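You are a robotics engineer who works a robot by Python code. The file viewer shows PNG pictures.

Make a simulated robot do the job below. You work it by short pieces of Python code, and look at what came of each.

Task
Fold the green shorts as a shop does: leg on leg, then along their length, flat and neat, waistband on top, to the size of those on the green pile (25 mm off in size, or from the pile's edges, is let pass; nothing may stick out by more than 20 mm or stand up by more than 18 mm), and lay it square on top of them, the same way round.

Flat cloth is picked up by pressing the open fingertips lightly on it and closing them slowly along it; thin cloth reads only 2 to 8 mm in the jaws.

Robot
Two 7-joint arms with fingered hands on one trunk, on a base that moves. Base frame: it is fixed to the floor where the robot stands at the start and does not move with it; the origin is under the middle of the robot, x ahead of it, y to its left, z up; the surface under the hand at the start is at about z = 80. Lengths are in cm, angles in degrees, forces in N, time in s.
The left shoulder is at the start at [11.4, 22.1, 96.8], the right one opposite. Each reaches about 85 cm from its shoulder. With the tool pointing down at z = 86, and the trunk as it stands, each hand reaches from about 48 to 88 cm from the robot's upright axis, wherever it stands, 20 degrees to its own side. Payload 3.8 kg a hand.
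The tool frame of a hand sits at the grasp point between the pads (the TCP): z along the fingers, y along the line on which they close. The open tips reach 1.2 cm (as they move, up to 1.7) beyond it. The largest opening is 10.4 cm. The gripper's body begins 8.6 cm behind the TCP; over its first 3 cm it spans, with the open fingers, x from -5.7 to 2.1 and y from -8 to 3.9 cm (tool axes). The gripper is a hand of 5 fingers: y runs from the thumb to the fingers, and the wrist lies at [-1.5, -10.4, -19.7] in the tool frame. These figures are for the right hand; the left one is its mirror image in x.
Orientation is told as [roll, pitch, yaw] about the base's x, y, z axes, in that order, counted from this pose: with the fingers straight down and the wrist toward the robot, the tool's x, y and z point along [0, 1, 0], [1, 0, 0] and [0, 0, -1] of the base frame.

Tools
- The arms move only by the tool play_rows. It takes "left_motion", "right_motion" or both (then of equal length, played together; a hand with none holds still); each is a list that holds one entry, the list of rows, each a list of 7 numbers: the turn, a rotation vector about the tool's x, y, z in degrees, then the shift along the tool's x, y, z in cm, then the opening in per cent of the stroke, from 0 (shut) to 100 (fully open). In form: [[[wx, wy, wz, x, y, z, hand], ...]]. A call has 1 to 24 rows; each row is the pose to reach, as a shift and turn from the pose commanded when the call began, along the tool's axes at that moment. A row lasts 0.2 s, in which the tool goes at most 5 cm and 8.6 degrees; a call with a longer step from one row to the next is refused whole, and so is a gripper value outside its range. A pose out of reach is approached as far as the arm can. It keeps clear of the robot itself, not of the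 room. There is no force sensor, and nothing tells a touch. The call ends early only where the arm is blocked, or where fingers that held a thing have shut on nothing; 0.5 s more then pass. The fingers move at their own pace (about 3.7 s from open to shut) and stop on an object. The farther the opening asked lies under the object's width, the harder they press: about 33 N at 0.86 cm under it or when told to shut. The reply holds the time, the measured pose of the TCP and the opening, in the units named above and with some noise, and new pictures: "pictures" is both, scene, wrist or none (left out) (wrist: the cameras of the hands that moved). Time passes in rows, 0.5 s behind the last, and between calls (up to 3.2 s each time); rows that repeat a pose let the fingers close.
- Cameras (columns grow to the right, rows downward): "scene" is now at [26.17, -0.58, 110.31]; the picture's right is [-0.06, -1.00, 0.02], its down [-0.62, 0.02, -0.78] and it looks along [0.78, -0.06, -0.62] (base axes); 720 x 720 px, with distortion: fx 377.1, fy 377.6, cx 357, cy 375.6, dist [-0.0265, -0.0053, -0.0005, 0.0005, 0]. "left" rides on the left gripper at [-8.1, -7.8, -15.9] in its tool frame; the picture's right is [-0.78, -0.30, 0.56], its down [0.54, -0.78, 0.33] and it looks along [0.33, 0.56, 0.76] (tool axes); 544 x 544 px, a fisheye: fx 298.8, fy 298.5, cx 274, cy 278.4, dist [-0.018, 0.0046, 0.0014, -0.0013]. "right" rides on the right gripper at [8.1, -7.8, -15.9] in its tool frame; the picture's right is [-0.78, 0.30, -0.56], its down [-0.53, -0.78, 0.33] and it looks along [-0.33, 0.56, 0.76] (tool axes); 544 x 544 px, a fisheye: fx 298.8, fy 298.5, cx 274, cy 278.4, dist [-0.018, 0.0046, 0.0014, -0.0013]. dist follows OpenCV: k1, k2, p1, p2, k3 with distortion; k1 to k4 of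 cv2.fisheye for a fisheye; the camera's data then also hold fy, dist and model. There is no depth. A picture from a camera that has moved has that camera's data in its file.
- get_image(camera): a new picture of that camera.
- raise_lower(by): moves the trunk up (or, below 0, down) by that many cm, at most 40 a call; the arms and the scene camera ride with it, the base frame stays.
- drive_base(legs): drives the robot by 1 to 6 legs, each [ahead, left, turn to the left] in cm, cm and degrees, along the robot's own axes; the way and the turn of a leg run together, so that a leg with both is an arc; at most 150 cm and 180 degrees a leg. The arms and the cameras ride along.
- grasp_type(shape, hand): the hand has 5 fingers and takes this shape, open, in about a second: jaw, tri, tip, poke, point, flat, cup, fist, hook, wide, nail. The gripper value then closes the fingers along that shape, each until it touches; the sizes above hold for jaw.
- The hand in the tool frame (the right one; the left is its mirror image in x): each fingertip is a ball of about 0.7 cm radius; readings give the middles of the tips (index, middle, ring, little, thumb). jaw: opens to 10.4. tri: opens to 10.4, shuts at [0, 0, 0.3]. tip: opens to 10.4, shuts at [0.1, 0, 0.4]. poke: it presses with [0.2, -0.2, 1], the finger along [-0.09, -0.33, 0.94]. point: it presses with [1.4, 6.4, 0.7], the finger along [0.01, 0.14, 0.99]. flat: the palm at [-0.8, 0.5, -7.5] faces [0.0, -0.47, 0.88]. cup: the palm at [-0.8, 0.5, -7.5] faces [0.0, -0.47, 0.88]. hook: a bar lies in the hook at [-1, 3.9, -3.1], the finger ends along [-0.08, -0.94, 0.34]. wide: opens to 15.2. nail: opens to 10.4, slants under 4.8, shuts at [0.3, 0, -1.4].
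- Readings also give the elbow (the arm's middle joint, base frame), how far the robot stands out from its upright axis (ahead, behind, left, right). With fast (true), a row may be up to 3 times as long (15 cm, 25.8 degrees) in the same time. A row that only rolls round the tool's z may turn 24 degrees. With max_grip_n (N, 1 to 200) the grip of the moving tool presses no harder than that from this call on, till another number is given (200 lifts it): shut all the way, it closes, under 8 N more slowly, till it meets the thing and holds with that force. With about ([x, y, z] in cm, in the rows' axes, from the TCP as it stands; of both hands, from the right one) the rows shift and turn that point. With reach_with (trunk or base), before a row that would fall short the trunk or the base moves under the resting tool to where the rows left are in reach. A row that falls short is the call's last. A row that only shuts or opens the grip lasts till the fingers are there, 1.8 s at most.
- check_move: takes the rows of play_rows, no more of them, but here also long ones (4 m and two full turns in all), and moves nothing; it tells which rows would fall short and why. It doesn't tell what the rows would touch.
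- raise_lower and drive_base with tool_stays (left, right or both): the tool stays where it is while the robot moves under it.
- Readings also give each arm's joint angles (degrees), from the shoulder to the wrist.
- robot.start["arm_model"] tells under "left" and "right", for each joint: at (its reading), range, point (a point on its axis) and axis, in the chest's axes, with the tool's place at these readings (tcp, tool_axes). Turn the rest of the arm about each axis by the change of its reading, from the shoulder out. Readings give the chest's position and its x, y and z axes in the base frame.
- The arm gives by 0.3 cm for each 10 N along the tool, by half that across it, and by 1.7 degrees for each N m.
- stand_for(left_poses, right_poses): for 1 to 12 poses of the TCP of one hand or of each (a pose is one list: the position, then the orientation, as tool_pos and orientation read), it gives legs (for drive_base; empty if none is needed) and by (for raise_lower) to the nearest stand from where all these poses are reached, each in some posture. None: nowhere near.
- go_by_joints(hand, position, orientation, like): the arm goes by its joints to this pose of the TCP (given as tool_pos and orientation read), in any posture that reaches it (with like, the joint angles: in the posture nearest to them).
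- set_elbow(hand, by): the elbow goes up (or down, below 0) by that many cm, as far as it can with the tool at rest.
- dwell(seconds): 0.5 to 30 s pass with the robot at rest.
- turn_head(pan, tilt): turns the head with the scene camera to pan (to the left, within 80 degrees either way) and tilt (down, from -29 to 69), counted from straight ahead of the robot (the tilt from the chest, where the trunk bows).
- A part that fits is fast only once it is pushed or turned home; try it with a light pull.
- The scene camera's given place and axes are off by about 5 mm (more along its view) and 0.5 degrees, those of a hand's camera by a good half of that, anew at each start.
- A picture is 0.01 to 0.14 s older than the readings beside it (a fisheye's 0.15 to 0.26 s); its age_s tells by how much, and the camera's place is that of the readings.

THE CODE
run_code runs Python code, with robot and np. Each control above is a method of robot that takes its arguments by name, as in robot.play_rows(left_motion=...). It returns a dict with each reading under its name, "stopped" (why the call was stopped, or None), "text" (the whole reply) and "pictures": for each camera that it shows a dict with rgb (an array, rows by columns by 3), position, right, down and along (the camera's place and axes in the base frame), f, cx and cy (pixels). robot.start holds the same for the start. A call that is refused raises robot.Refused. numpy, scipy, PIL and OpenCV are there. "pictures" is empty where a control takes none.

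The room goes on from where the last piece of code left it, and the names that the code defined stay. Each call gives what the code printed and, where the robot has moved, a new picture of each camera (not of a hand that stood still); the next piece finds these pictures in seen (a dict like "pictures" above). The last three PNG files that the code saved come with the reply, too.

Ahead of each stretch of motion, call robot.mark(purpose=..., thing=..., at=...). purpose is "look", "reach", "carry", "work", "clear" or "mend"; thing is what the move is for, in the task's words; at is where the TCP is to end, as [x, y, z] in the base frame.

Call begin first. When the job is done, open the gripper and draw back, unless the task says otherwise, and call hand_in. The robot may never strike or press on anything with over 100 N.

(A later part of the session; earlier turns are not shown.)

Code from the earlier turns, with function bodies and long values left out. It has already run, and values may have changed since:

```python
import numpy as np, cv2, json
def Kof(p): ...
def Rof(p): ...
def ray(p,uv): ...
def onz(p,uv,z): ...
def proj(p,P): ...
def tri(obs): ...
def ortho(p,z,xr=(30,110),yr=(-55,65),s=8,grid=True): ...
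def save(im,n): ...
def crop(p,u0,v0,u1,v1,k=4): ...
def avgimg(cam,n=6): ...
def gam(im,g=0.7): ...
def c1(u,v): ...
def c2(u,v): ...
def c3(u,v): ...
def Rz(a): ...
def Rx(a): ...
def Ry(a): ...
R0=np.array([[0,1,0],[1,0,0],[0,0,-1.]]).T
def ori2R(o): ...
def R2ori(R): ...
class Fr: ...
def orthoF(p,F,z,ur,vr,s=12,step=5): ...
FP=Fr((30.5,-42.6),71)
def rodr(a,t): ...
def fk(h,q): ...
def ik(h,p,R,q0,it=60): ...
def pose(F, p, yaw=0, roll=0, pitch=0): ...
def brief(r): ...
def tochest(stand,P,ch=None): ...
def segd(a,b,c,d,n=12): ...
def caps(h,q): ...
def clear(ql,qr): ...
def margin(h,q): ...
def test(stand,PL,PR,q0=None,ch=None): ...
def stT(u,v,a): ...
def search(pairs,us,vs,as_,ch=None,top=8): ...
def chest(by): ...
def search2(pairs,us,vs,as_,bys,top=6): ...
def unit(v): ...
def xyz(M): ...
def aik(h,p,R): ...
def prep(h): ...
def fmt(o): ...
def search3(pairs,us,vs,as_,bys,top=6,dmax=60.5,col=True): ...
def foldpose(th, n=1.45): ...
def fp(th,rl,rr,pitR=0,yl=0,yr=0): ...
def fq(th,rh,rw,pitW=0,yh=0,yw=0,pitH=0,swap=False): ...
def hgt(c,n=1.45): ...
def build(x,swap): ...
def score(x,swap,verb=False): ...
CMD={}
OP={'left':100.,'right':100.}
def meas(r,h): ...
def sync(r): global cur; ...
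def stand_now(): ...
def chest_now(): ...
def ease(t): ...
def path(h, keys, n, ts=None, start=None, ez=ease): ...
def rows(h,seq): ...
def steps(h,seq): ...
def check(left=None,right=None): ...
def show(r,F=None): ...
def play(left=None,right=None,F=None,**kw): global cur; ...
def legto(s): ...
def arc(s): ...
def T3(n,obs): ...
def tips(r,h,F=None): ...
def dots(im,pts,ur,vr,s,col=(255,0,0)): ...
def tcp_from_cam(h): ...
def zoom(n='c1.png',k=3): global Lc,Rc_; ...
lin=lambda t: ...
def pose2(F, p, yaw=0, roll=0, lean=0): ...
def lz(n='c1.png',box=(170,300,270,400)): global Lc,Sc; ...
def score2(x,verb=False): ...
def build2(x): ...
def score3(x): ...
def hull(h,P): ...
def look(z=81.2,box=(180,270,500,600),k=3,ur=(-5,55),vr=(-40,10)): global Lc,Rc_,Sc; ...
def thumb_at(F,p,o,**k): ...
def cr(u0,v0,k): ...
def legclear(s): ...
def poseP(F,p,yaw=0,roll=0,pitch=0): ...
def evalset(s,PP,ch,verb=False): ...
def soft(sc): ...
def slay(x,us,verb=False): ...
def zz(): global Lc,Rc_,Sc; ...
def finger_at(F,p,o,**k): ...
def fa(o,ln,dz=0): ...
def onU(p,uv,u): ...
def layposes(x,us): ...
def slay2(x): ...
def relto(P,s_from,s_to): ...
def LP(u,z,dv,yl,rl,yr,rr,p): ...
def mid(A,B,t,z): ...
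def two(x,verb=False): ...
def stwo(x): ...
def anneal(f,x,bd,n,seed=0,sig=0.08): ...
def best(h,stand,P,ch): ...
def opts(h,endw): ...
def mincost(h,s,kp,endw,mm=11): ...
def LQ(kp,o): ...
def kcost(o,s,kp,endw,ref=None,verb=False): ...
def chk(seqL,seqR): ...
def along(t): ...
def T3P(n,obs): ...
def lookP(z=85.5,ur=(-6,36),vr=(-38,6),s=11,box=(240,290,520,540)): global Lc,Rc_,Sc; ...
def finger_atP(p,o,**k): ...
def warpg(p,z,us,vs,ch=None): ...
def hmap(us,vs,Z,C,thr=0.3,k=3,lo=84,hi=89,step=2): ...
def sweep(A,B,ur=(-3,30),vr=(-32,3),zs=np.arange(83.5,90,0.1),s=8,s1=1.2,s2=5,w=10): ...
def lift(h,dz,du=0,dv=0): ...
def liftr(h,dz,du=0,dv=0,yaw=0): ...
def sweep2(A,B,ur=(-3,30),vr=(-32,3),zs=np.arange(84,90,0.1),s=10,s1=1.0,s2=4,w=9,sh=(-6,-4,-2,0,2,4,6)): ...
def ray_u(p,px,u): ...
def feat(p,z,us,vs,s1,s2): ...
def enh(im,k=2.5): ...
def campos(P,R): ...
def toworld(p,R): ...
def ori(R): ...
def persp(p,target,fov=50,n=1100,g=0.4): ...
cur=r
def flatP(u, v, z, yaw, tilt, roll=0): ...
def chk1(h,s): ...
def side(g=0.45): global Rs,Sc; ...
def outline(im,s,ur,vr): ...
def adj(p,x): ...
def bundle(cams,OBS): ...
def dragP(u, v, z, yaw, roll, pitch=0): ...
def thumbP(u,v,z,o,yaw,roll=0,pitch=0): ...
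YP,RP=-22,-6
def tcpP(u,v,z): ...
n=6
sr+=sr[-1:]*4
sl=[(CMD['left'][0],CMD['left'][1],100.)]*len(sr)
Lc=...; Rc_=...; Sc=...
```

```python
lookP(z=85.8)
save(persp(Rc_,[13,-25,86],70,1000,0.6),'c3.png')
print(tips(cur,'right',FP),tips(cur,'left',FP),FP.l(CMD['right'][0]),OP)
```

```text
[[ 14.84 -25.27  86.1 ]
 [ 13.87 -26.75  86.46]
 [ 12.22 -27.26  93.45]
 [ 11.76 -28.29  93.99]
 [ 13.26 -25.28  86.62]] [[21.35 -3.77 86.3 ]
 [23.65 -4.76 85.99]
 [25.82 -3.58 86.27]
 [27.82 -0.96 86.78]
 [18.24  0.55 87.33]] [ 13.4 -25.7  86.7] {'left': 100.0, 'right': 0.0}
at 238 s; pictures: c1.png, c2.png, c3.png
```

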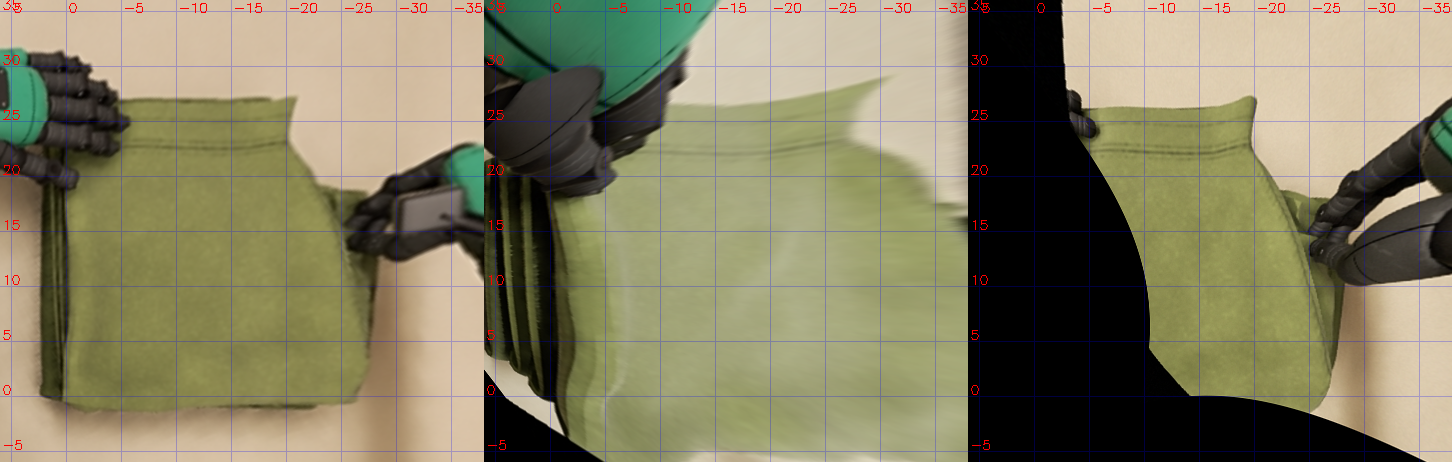

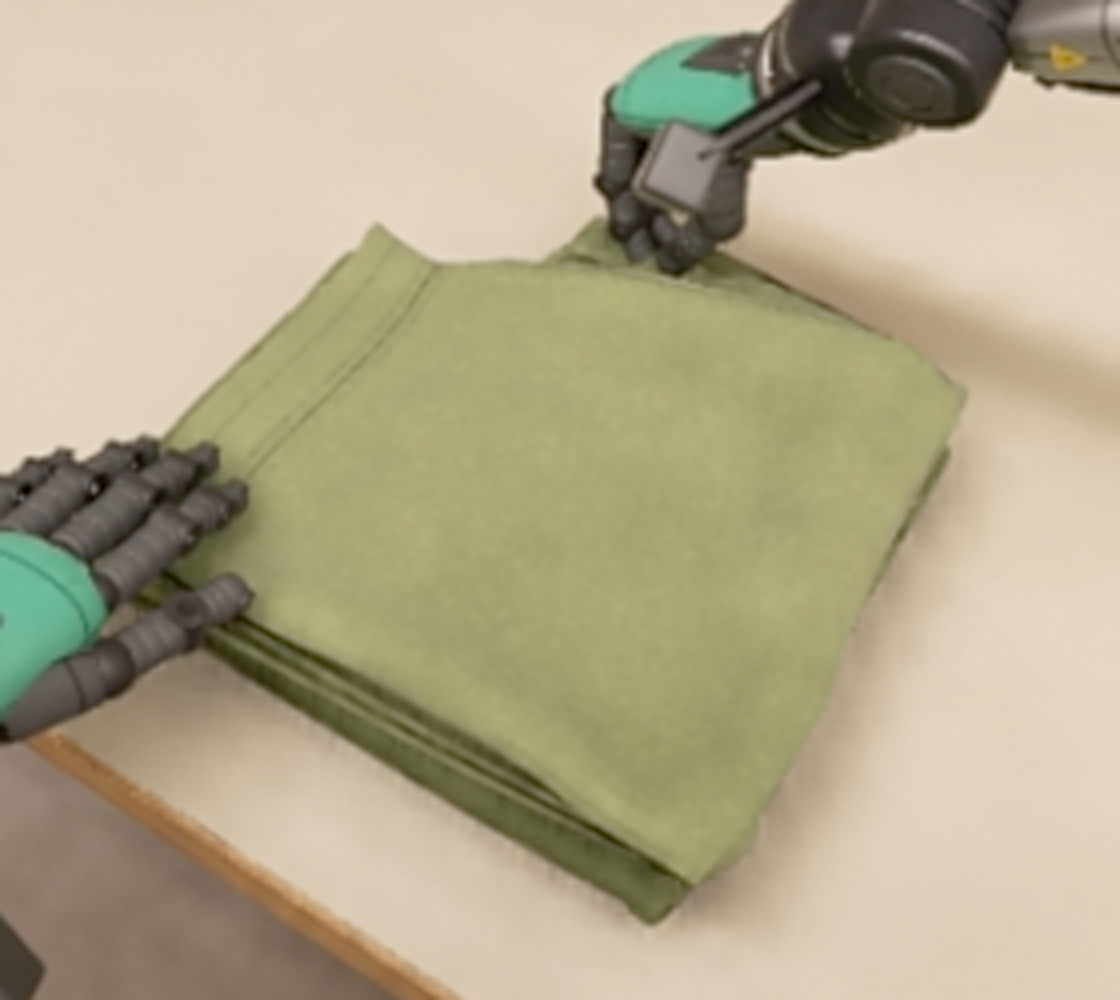

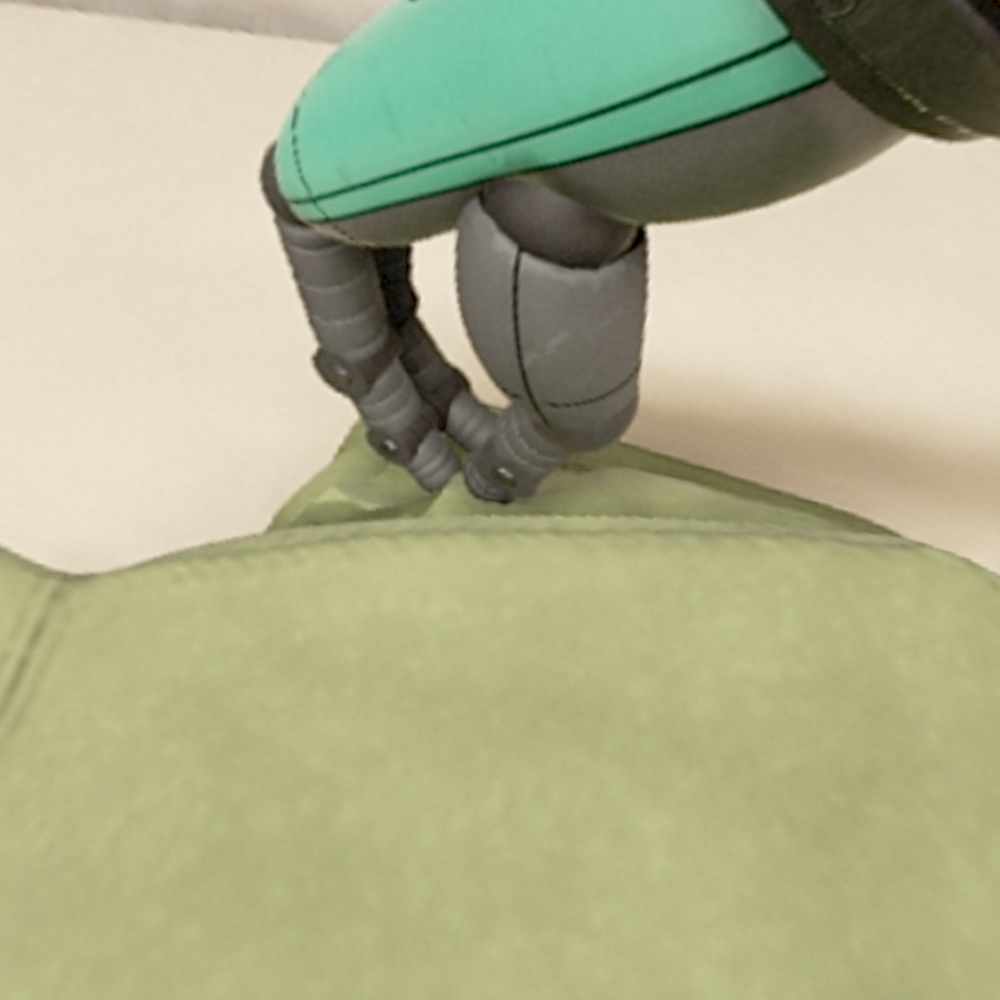

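```python
Sb,Rb,Lb=Sc,Rc_,Lc
sr=path('right',[(tcpP(13.5,-28.0,87.0),0.)],8)
sl=[(CMD['left'][0],CMD['left'][1],100.)]*len(sr)
print(chk(sl,sr))
robot.mark(purpose='work',thing='green shorts',at=[float(x) for x in sr[-1][0]])
play(sl,sr,F=FP,pictures='none')
print(tips(cur,'right',FP))
lookP(z=85.8)
save(persp(Rc_,[13,-26,86],70,1000,0.6),'c3.png')
```

```text
['every row is in reach']
t 239.8 stopped None base [-4.27, -43.2, 31.4] chest [-4.9, -43.49, 121.27]
left F [21.96  4.9  81.27] err [-0.08 -0.3   0.93] rot err [-2.9 -0.5 -0.3] w 0.0 q [51.4, 45.4, -83.5, 111.0, 19.6, -31.9, 42.0]
right F [ 13.48 -27.99  86.99] err [-0.02  0.01 -0.01] rot err [ 0.  -0.2  0.3] w 0.15 q [82.1, 61.0, -96.9, 89.4, -115.5, 38.0, -158.4]
["left joints allow a turn about the tool's z of: [20.0, -130.0]", "right joints allow a turn about the tool's z of: [150.0, 0.0]"]
[[ 14.82 -27.27  86.46]
 [ 12.74 -28.79  87.44]
 [ 12.32 -29.5   93.79]
 [ 11.86 -30.53  94.33]
 [ 14.17 -28.11  87.25]]
at 240 s; pictures: scene, right, c1.png, c2.png, c3.png
```

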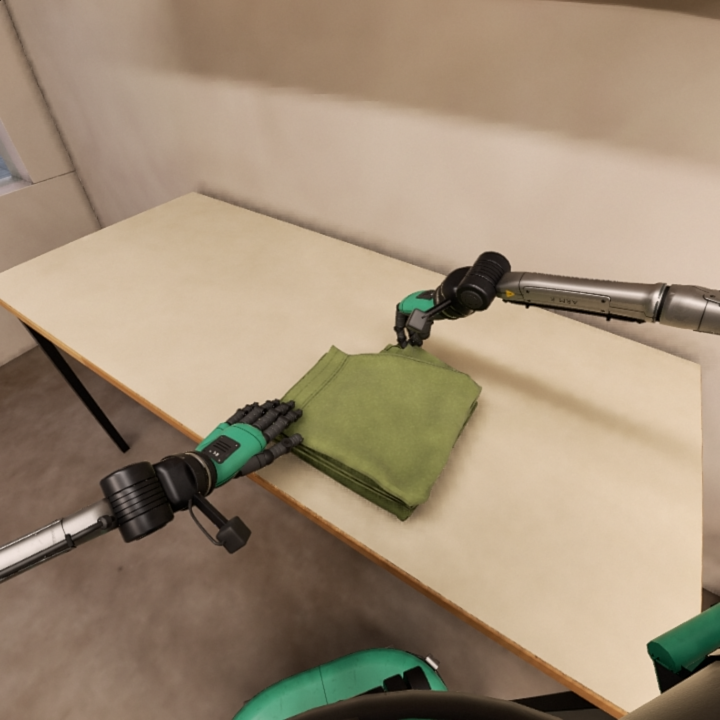

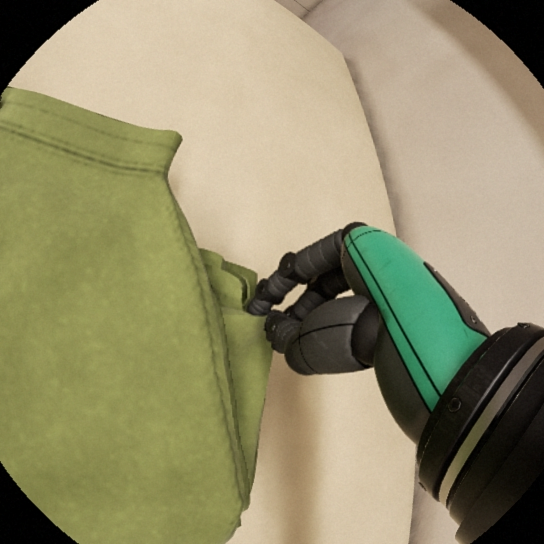

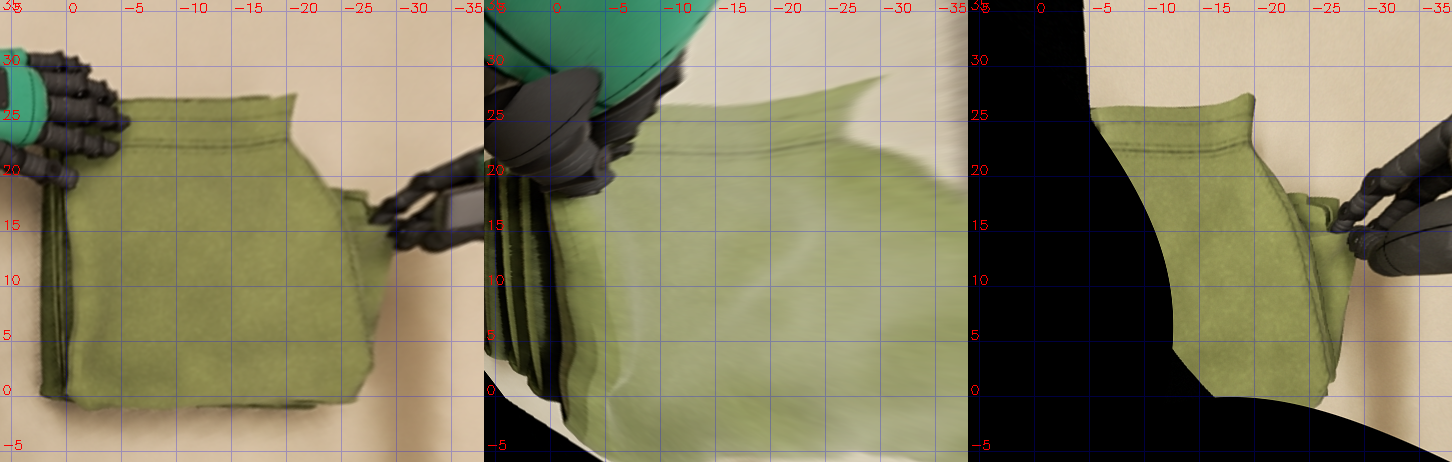

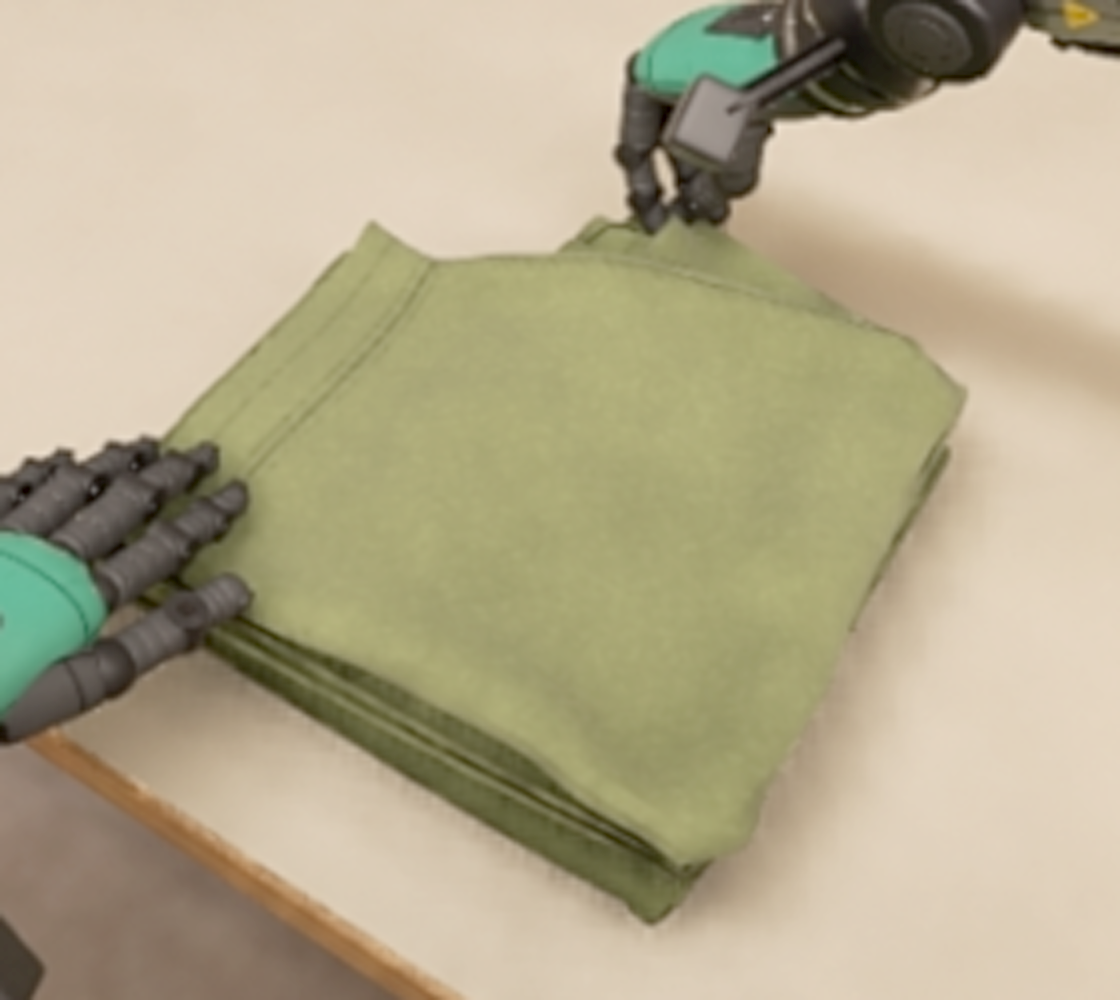

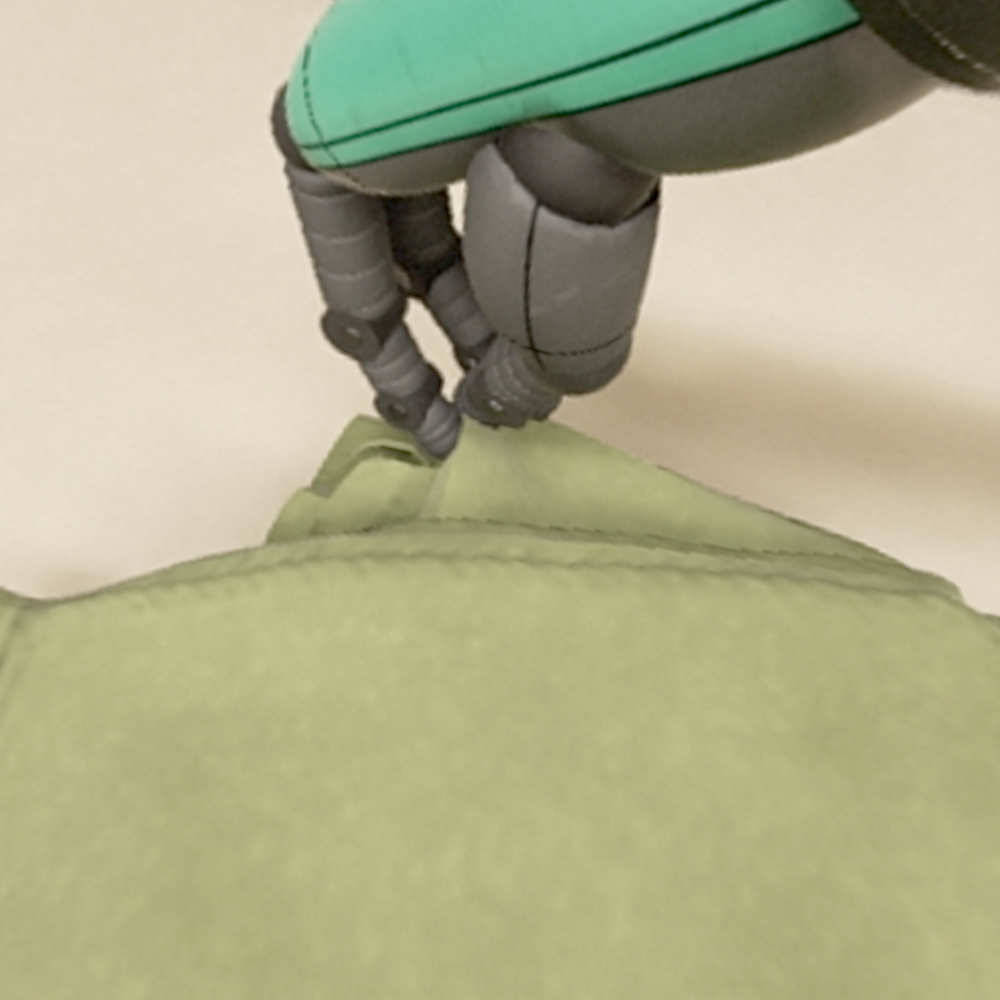

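```python
Sc=avgimg('scene',6);Rc_=avgimg('right',6)
ur=(-4,30);vr=(-34,5);s=18
save(np.hstack([outline(orthoF(q,FP,85.8,ur,vr,s=s),s,ur,vr) for q in (Sb,Sc)]),'c1.png')
save(enh(persp(Rc_,[15,-27,86.3],36,1000,0.7)) if True else None,'c2.png')
save(persp(Sc,[15,-27,86.3],16,1000,0.7),'c3.png')
print(cur['text'])
```

```text
time: 239.8
left_tool_pos: [33.02, -20.24, 81.27]
left_orientation: [0.3, -15.9, -15.4]
left_width: 0.0
left_shape: flat
left_fingertips: [[-1.19, 9.63, -2.39], [1.15, 10.59, -1.99], [3.32, 9.71, -2.41], [5.49, 7.46, -3.57], [-3.97, 5.58, -4.72]]
left_joint angles: [51.4, 45.4, -83.5, 111.0, 19.6, -31.9, 42.0]
left_elbow: [-8.31, 2.2, 105.8]
right_tool_pos: [61.35, -38.97, 86.99]
right_orientation: [-5.9, -0.2, 49.3]
right_width: 0.15
right_shape: tri
right_fingertips: [[1.21, 0.98, 0.41], [-1.06, -0.39, -0.34], [-2.52, -0.49, -6.58], [-3.7, -0.53, -7.0], [0.12, 0.69, -0.27]]
right_joint angles: [82.1, 61.0, -96.9, 89.4, -115.5, 38.0, -158.4]
right_elbow: [36.61, -72.41, 117.0]
left joints allow a turn about the tool's z of: [20.0, -130.0]
right joints allow a turn about the tool's z of: [150.0, 0.0]
trunk travel left (down, up): [-28.4, 17.2]
robot x, y, heading: [-4.27, -43.2, 31.4]
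stands out: [63.0, 39.0, 48.0, 53.0]
chest position: [-4.9, -43.49, 121.27]
chest axes: [[0.8513, 0.5188, -0.0782], [-0.5204, 0.8539, -0.0002], [0.0666, 0.0409, 0.9969]]
head pan, tilt: [-18.1, 42.0]
at 241 s; pictures: c1.png, c2.png, c3.png
```

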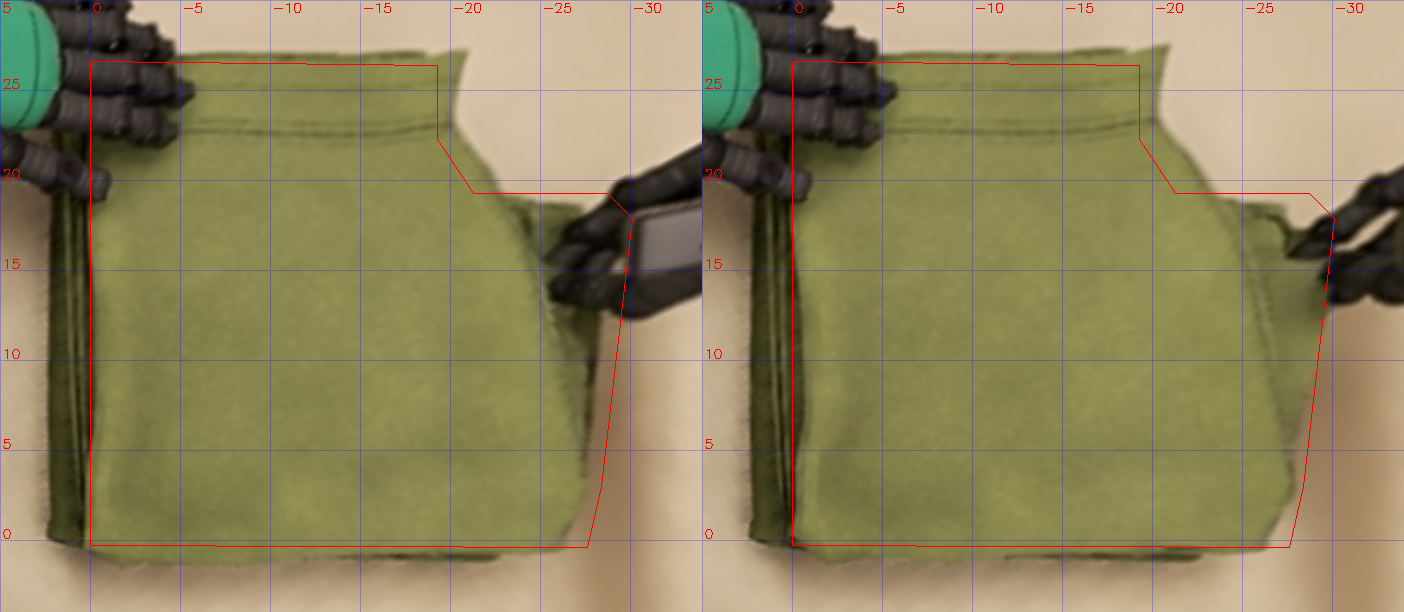

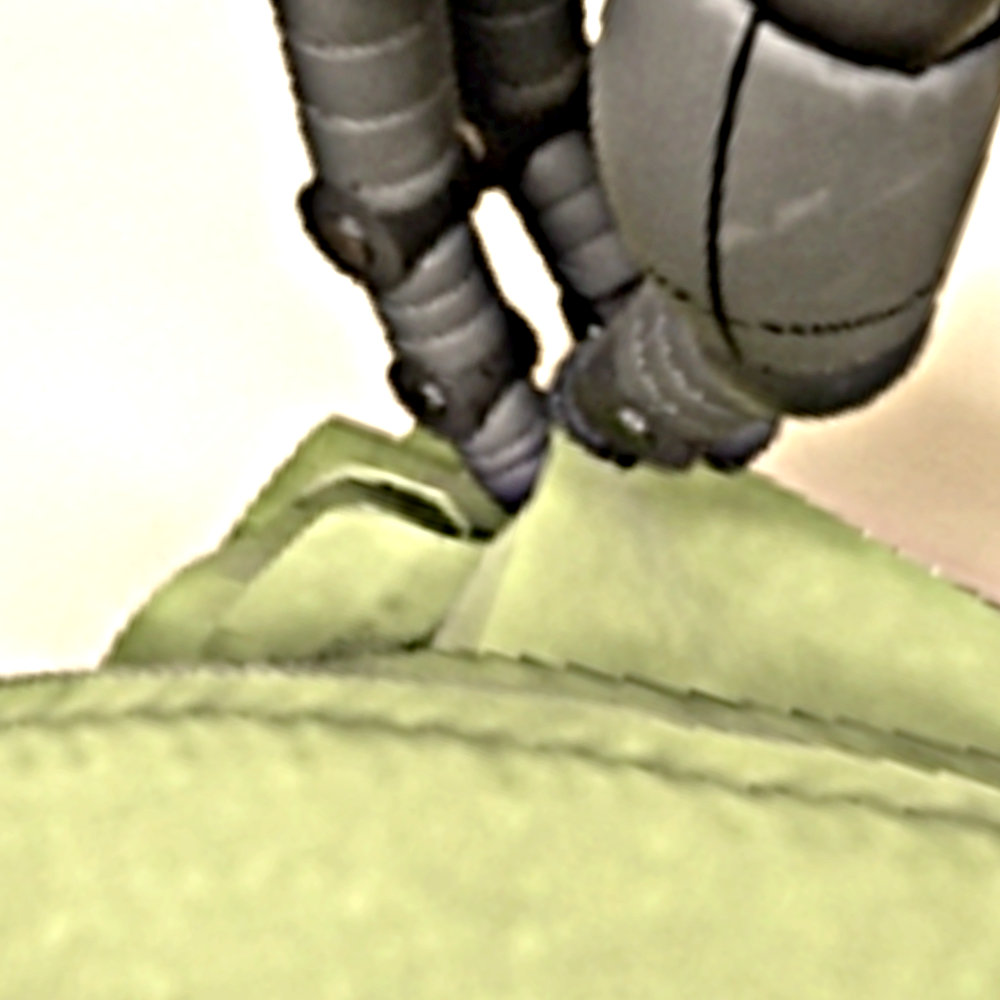

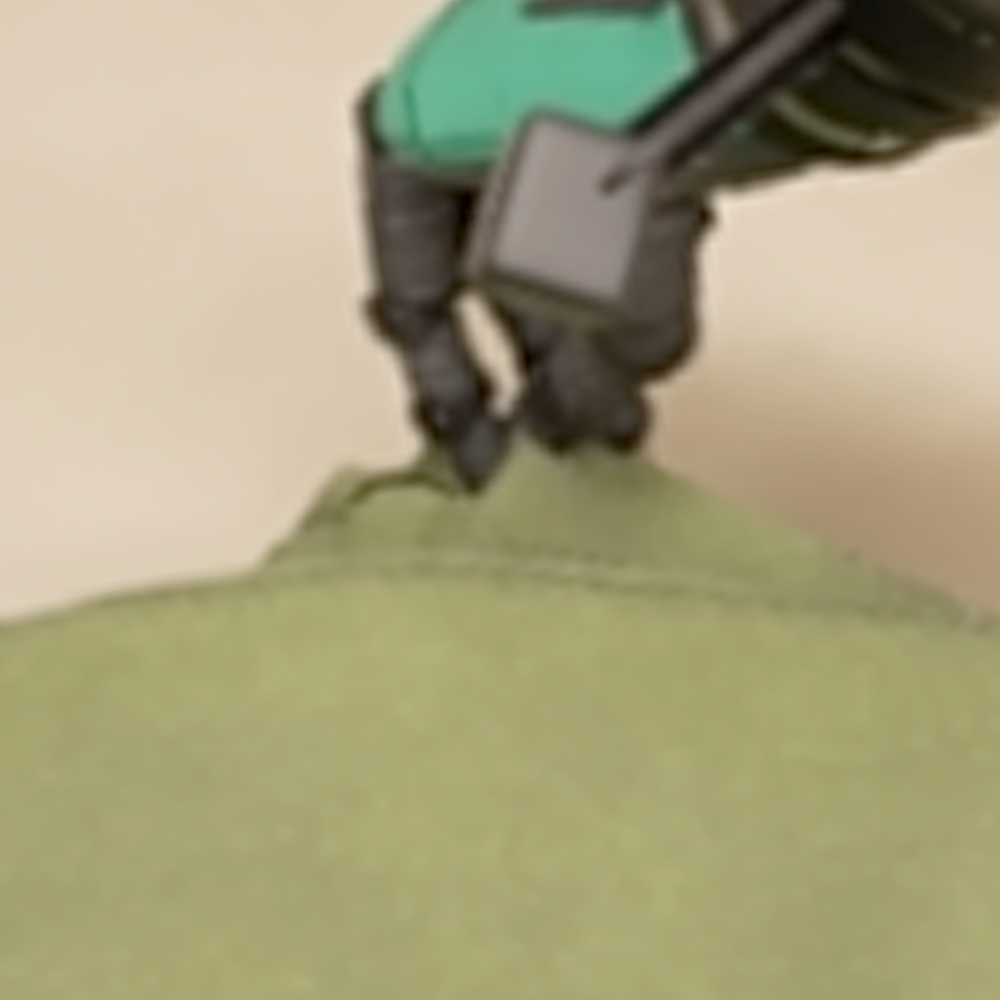

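```python
S9,R9=Sc,Rc_
sr=path('right',[(tcpP(13.7,-29.3,86.8),0.)],6)
sl=[(CMD['left'][0],CMD['left'][1],100.)]*len(sr)
print(chk(sl,sr))
robot.mark(purpose='work',thing='green shorts',at=[float(x) for x in sr[-1][0]])
play(sl,sr,F=FP,pictures='none')
print(tips(cur,'right',FP))
Sc=avgimg('scene',6);Rc_=avgimg('right',6)
save(np.hstack([outline(orthoF(q,FP,85.8,ur,vr,s=s),s,ur,vr) for q in (S9,Sc)]),'c1.png')
save(enh(persp(Rc_,[15,-28,86.3],40,1000,0.9),1.8),'c2.png')
save(gam(crop(Sc,240,290,520,540,4),0.65),'c3.png')
```

```text
['every row is in reach']
t 242.3 stopped None base [-4.27, -43.2, 31.4] chest [-4.88, -43.48, 121.27]
left F [21.99  4.83 81.29] err [-0.06 -0.37  0.95] rot err [-2.8 -0.5 -0.2] w 9.58 q [51.4, 45.3, -83.5, 110.9, 19.6, -32.0, 42.0]
right F [ 13.68 -29.28  86.75] err [-0.02  0.02 -0.05] rot err [ 0.1 -0.1  0.3] w 0.0 q [81.9, 59.7, -96.7, 85.8, -112.6, 37.1, -162.0]
["left joints allow a turn about the tool's z of: [20.0, -130.0]", "right joints allow a turn about the tool's z of: [140.0, 0.0]"]
[[ 15.02 -28.93  86.15]
 [ 12.74 -29.91  87.28]
 [ 12.54 -30.8   93.55]
 [ 12.08 -31.83  94.09]
 [ 14.33 -29.64  86.94]]
at 242 s; pictures: scene, right, c1.png, c2.png, c3.png
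```

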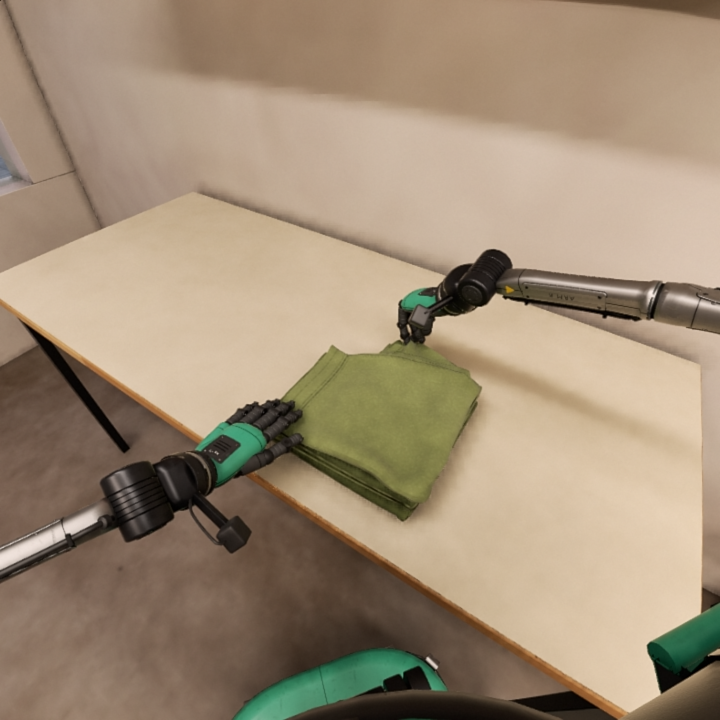

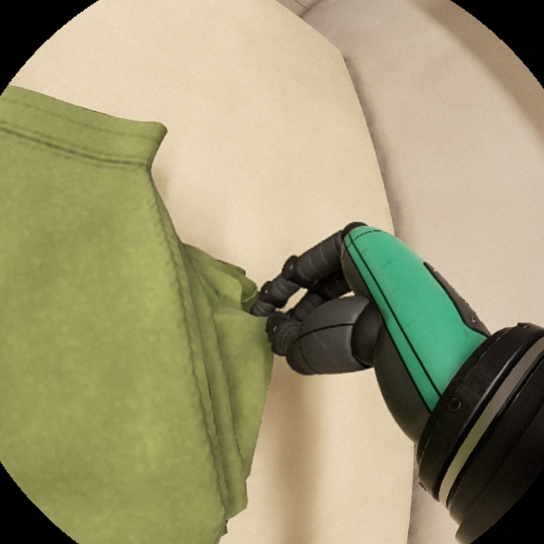

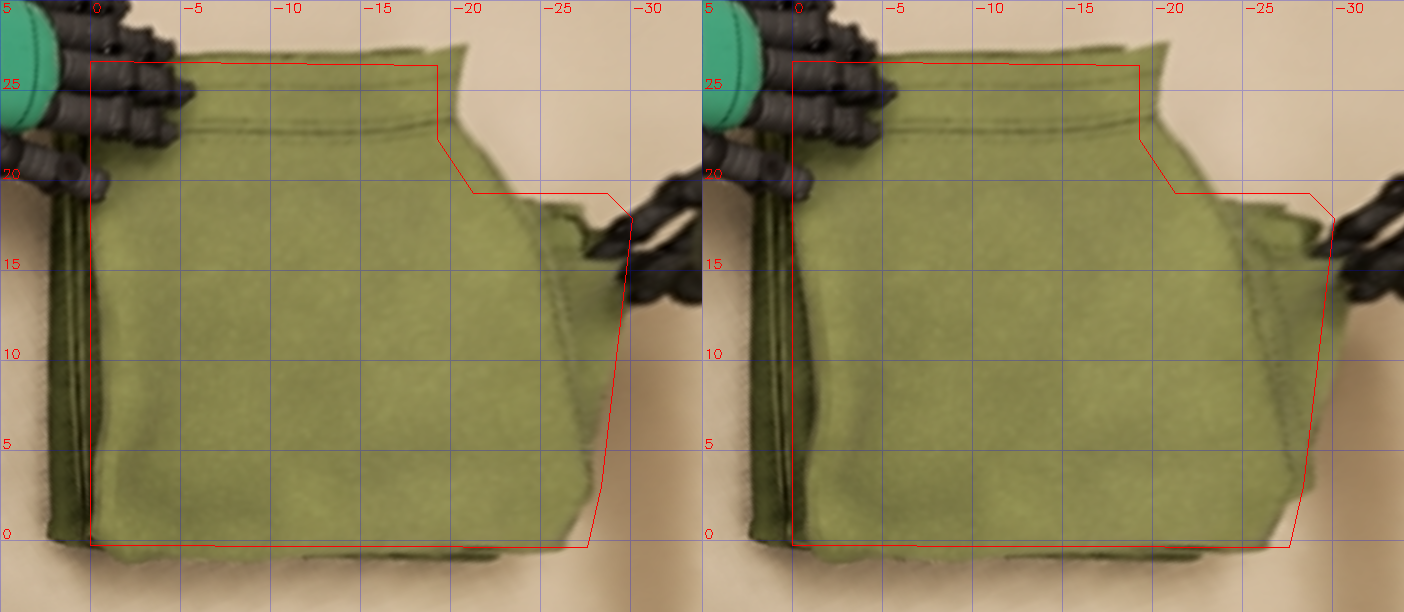

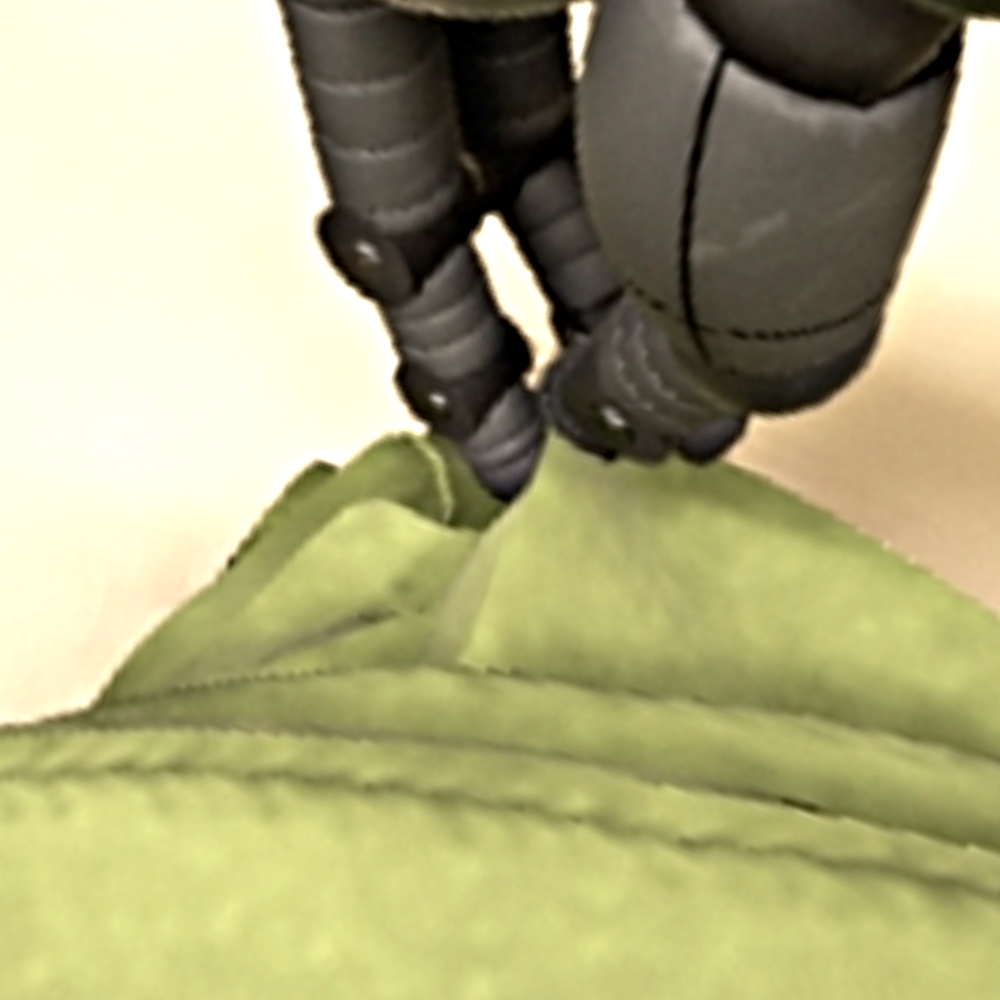

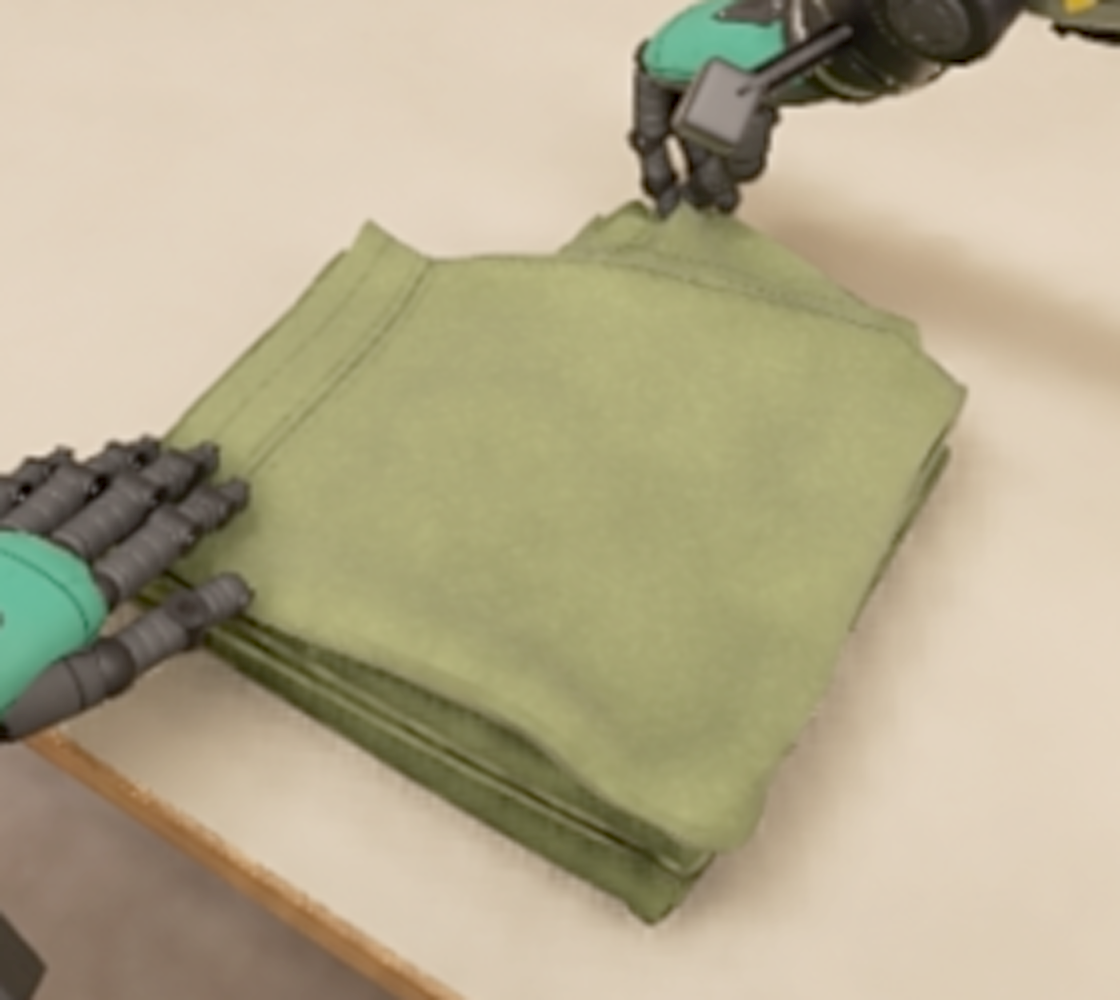

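```python
S10,R10=Sc,Rc_
Lc=avgimg('left',4)
save(persp(Lc,[8,-1,86.3],60,1100,0.6),'c1.png')
save(gam(Lc['rgb'],0.6),'c2.png')
print(FP.l(np.array(Lc['position'])),FP.l(np.array(Rc_['position'])),FP.l(np.array(Sc['position'])))
```

```text
[13.11629649 16.18185918 94.43      ] [  9.98806472 -17.42768955 101.73      ] [ -4.63201541  23.31203623 134.24      ]
at 242 s; pictures: c1.png, c2.png
```

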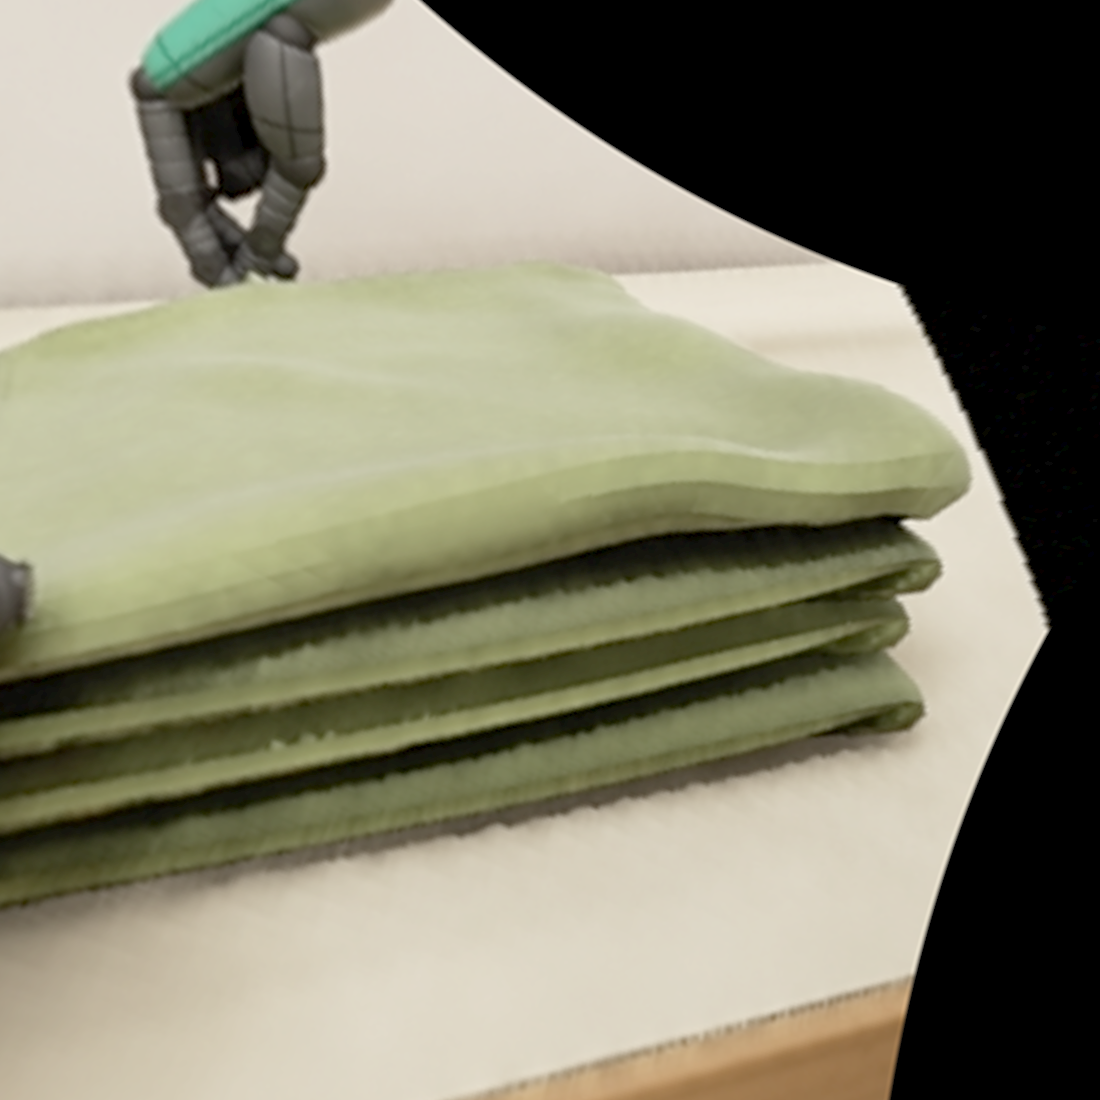

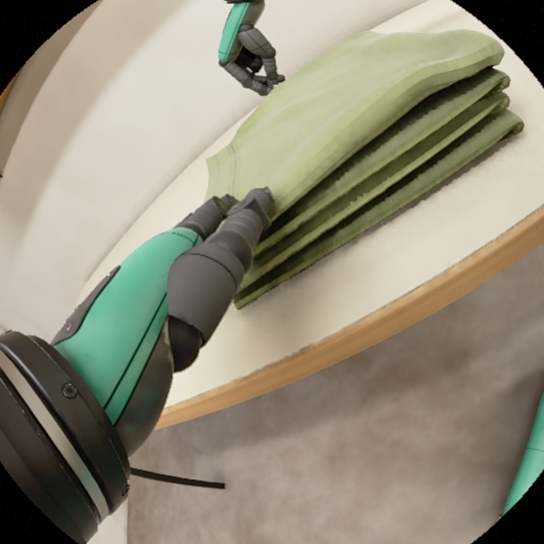

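```python
sr=path('right',[(tcpP(14.4,-29.3,86.6),45.)],10,ez=lin)
sl=[(CMD['left'][0],CMD['left'][1],100.)]*len(sr)
print(chk(sl,sr))
robot.mark(purpose='work',thing='green shorts',at=[float(x) for x in sr[-1][0]])
play(sl,sr,F=FP,pictures='none')
print(tips(cur,'right',FP))
Sc=avgimg('scene',6);Rc_=avgimg('right',6)
save(np.hstack([outline(orthoF(q,FP,85.8,ur,vr,s=s),s,ur,vr) for q in (S10,Sc)]),'c1.png')
save(enh(persp(Rc_,[15,-28,86.3],46,1000,0.9),1.8),'c2.png')
save(gam(crop(Sc,240,290,520,540,4),0.65),'c3.png')
```

```text
['every row is in reach']
t 246.2 stopped None base [-4.27, -43.2, 31.4] chest [-4.88, -43.49, 121.27]
left F [21.97  4.88 81.27] err [-0.07 -0.32  0.93] rot err [-2.9 -0.5 -0.2] w 0.0 q [51.3, 45.4, -83.4, 111.0, 19.5, -31.9, 42.1]
right F [ 14.43 -29.33  86.58] err [ 0.03 -0.03 -0.02] rot err [ 0.  -0.2  0.2] w 4.48 q [81.7, 58.3, -96.6, 84.3, -112.5, 37.0, -162.0]
["left joints allow a turn about the tool's z of: [20.0, -130.0]", "right joints allow a turn about the tool's z of: [140.0, 0.0]"]
[[ 17.55 -29.67  86.01]
 [ 16.85 -31.33  86.29]
 [ 13.02 -30.92  92.27]
 [ 12.57 -31.73  93.14]
 [ 11.55 -28.28  86.21]]
at 246 s; pictures: scene, right, left, c1.png, c2.png, c3.png
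```

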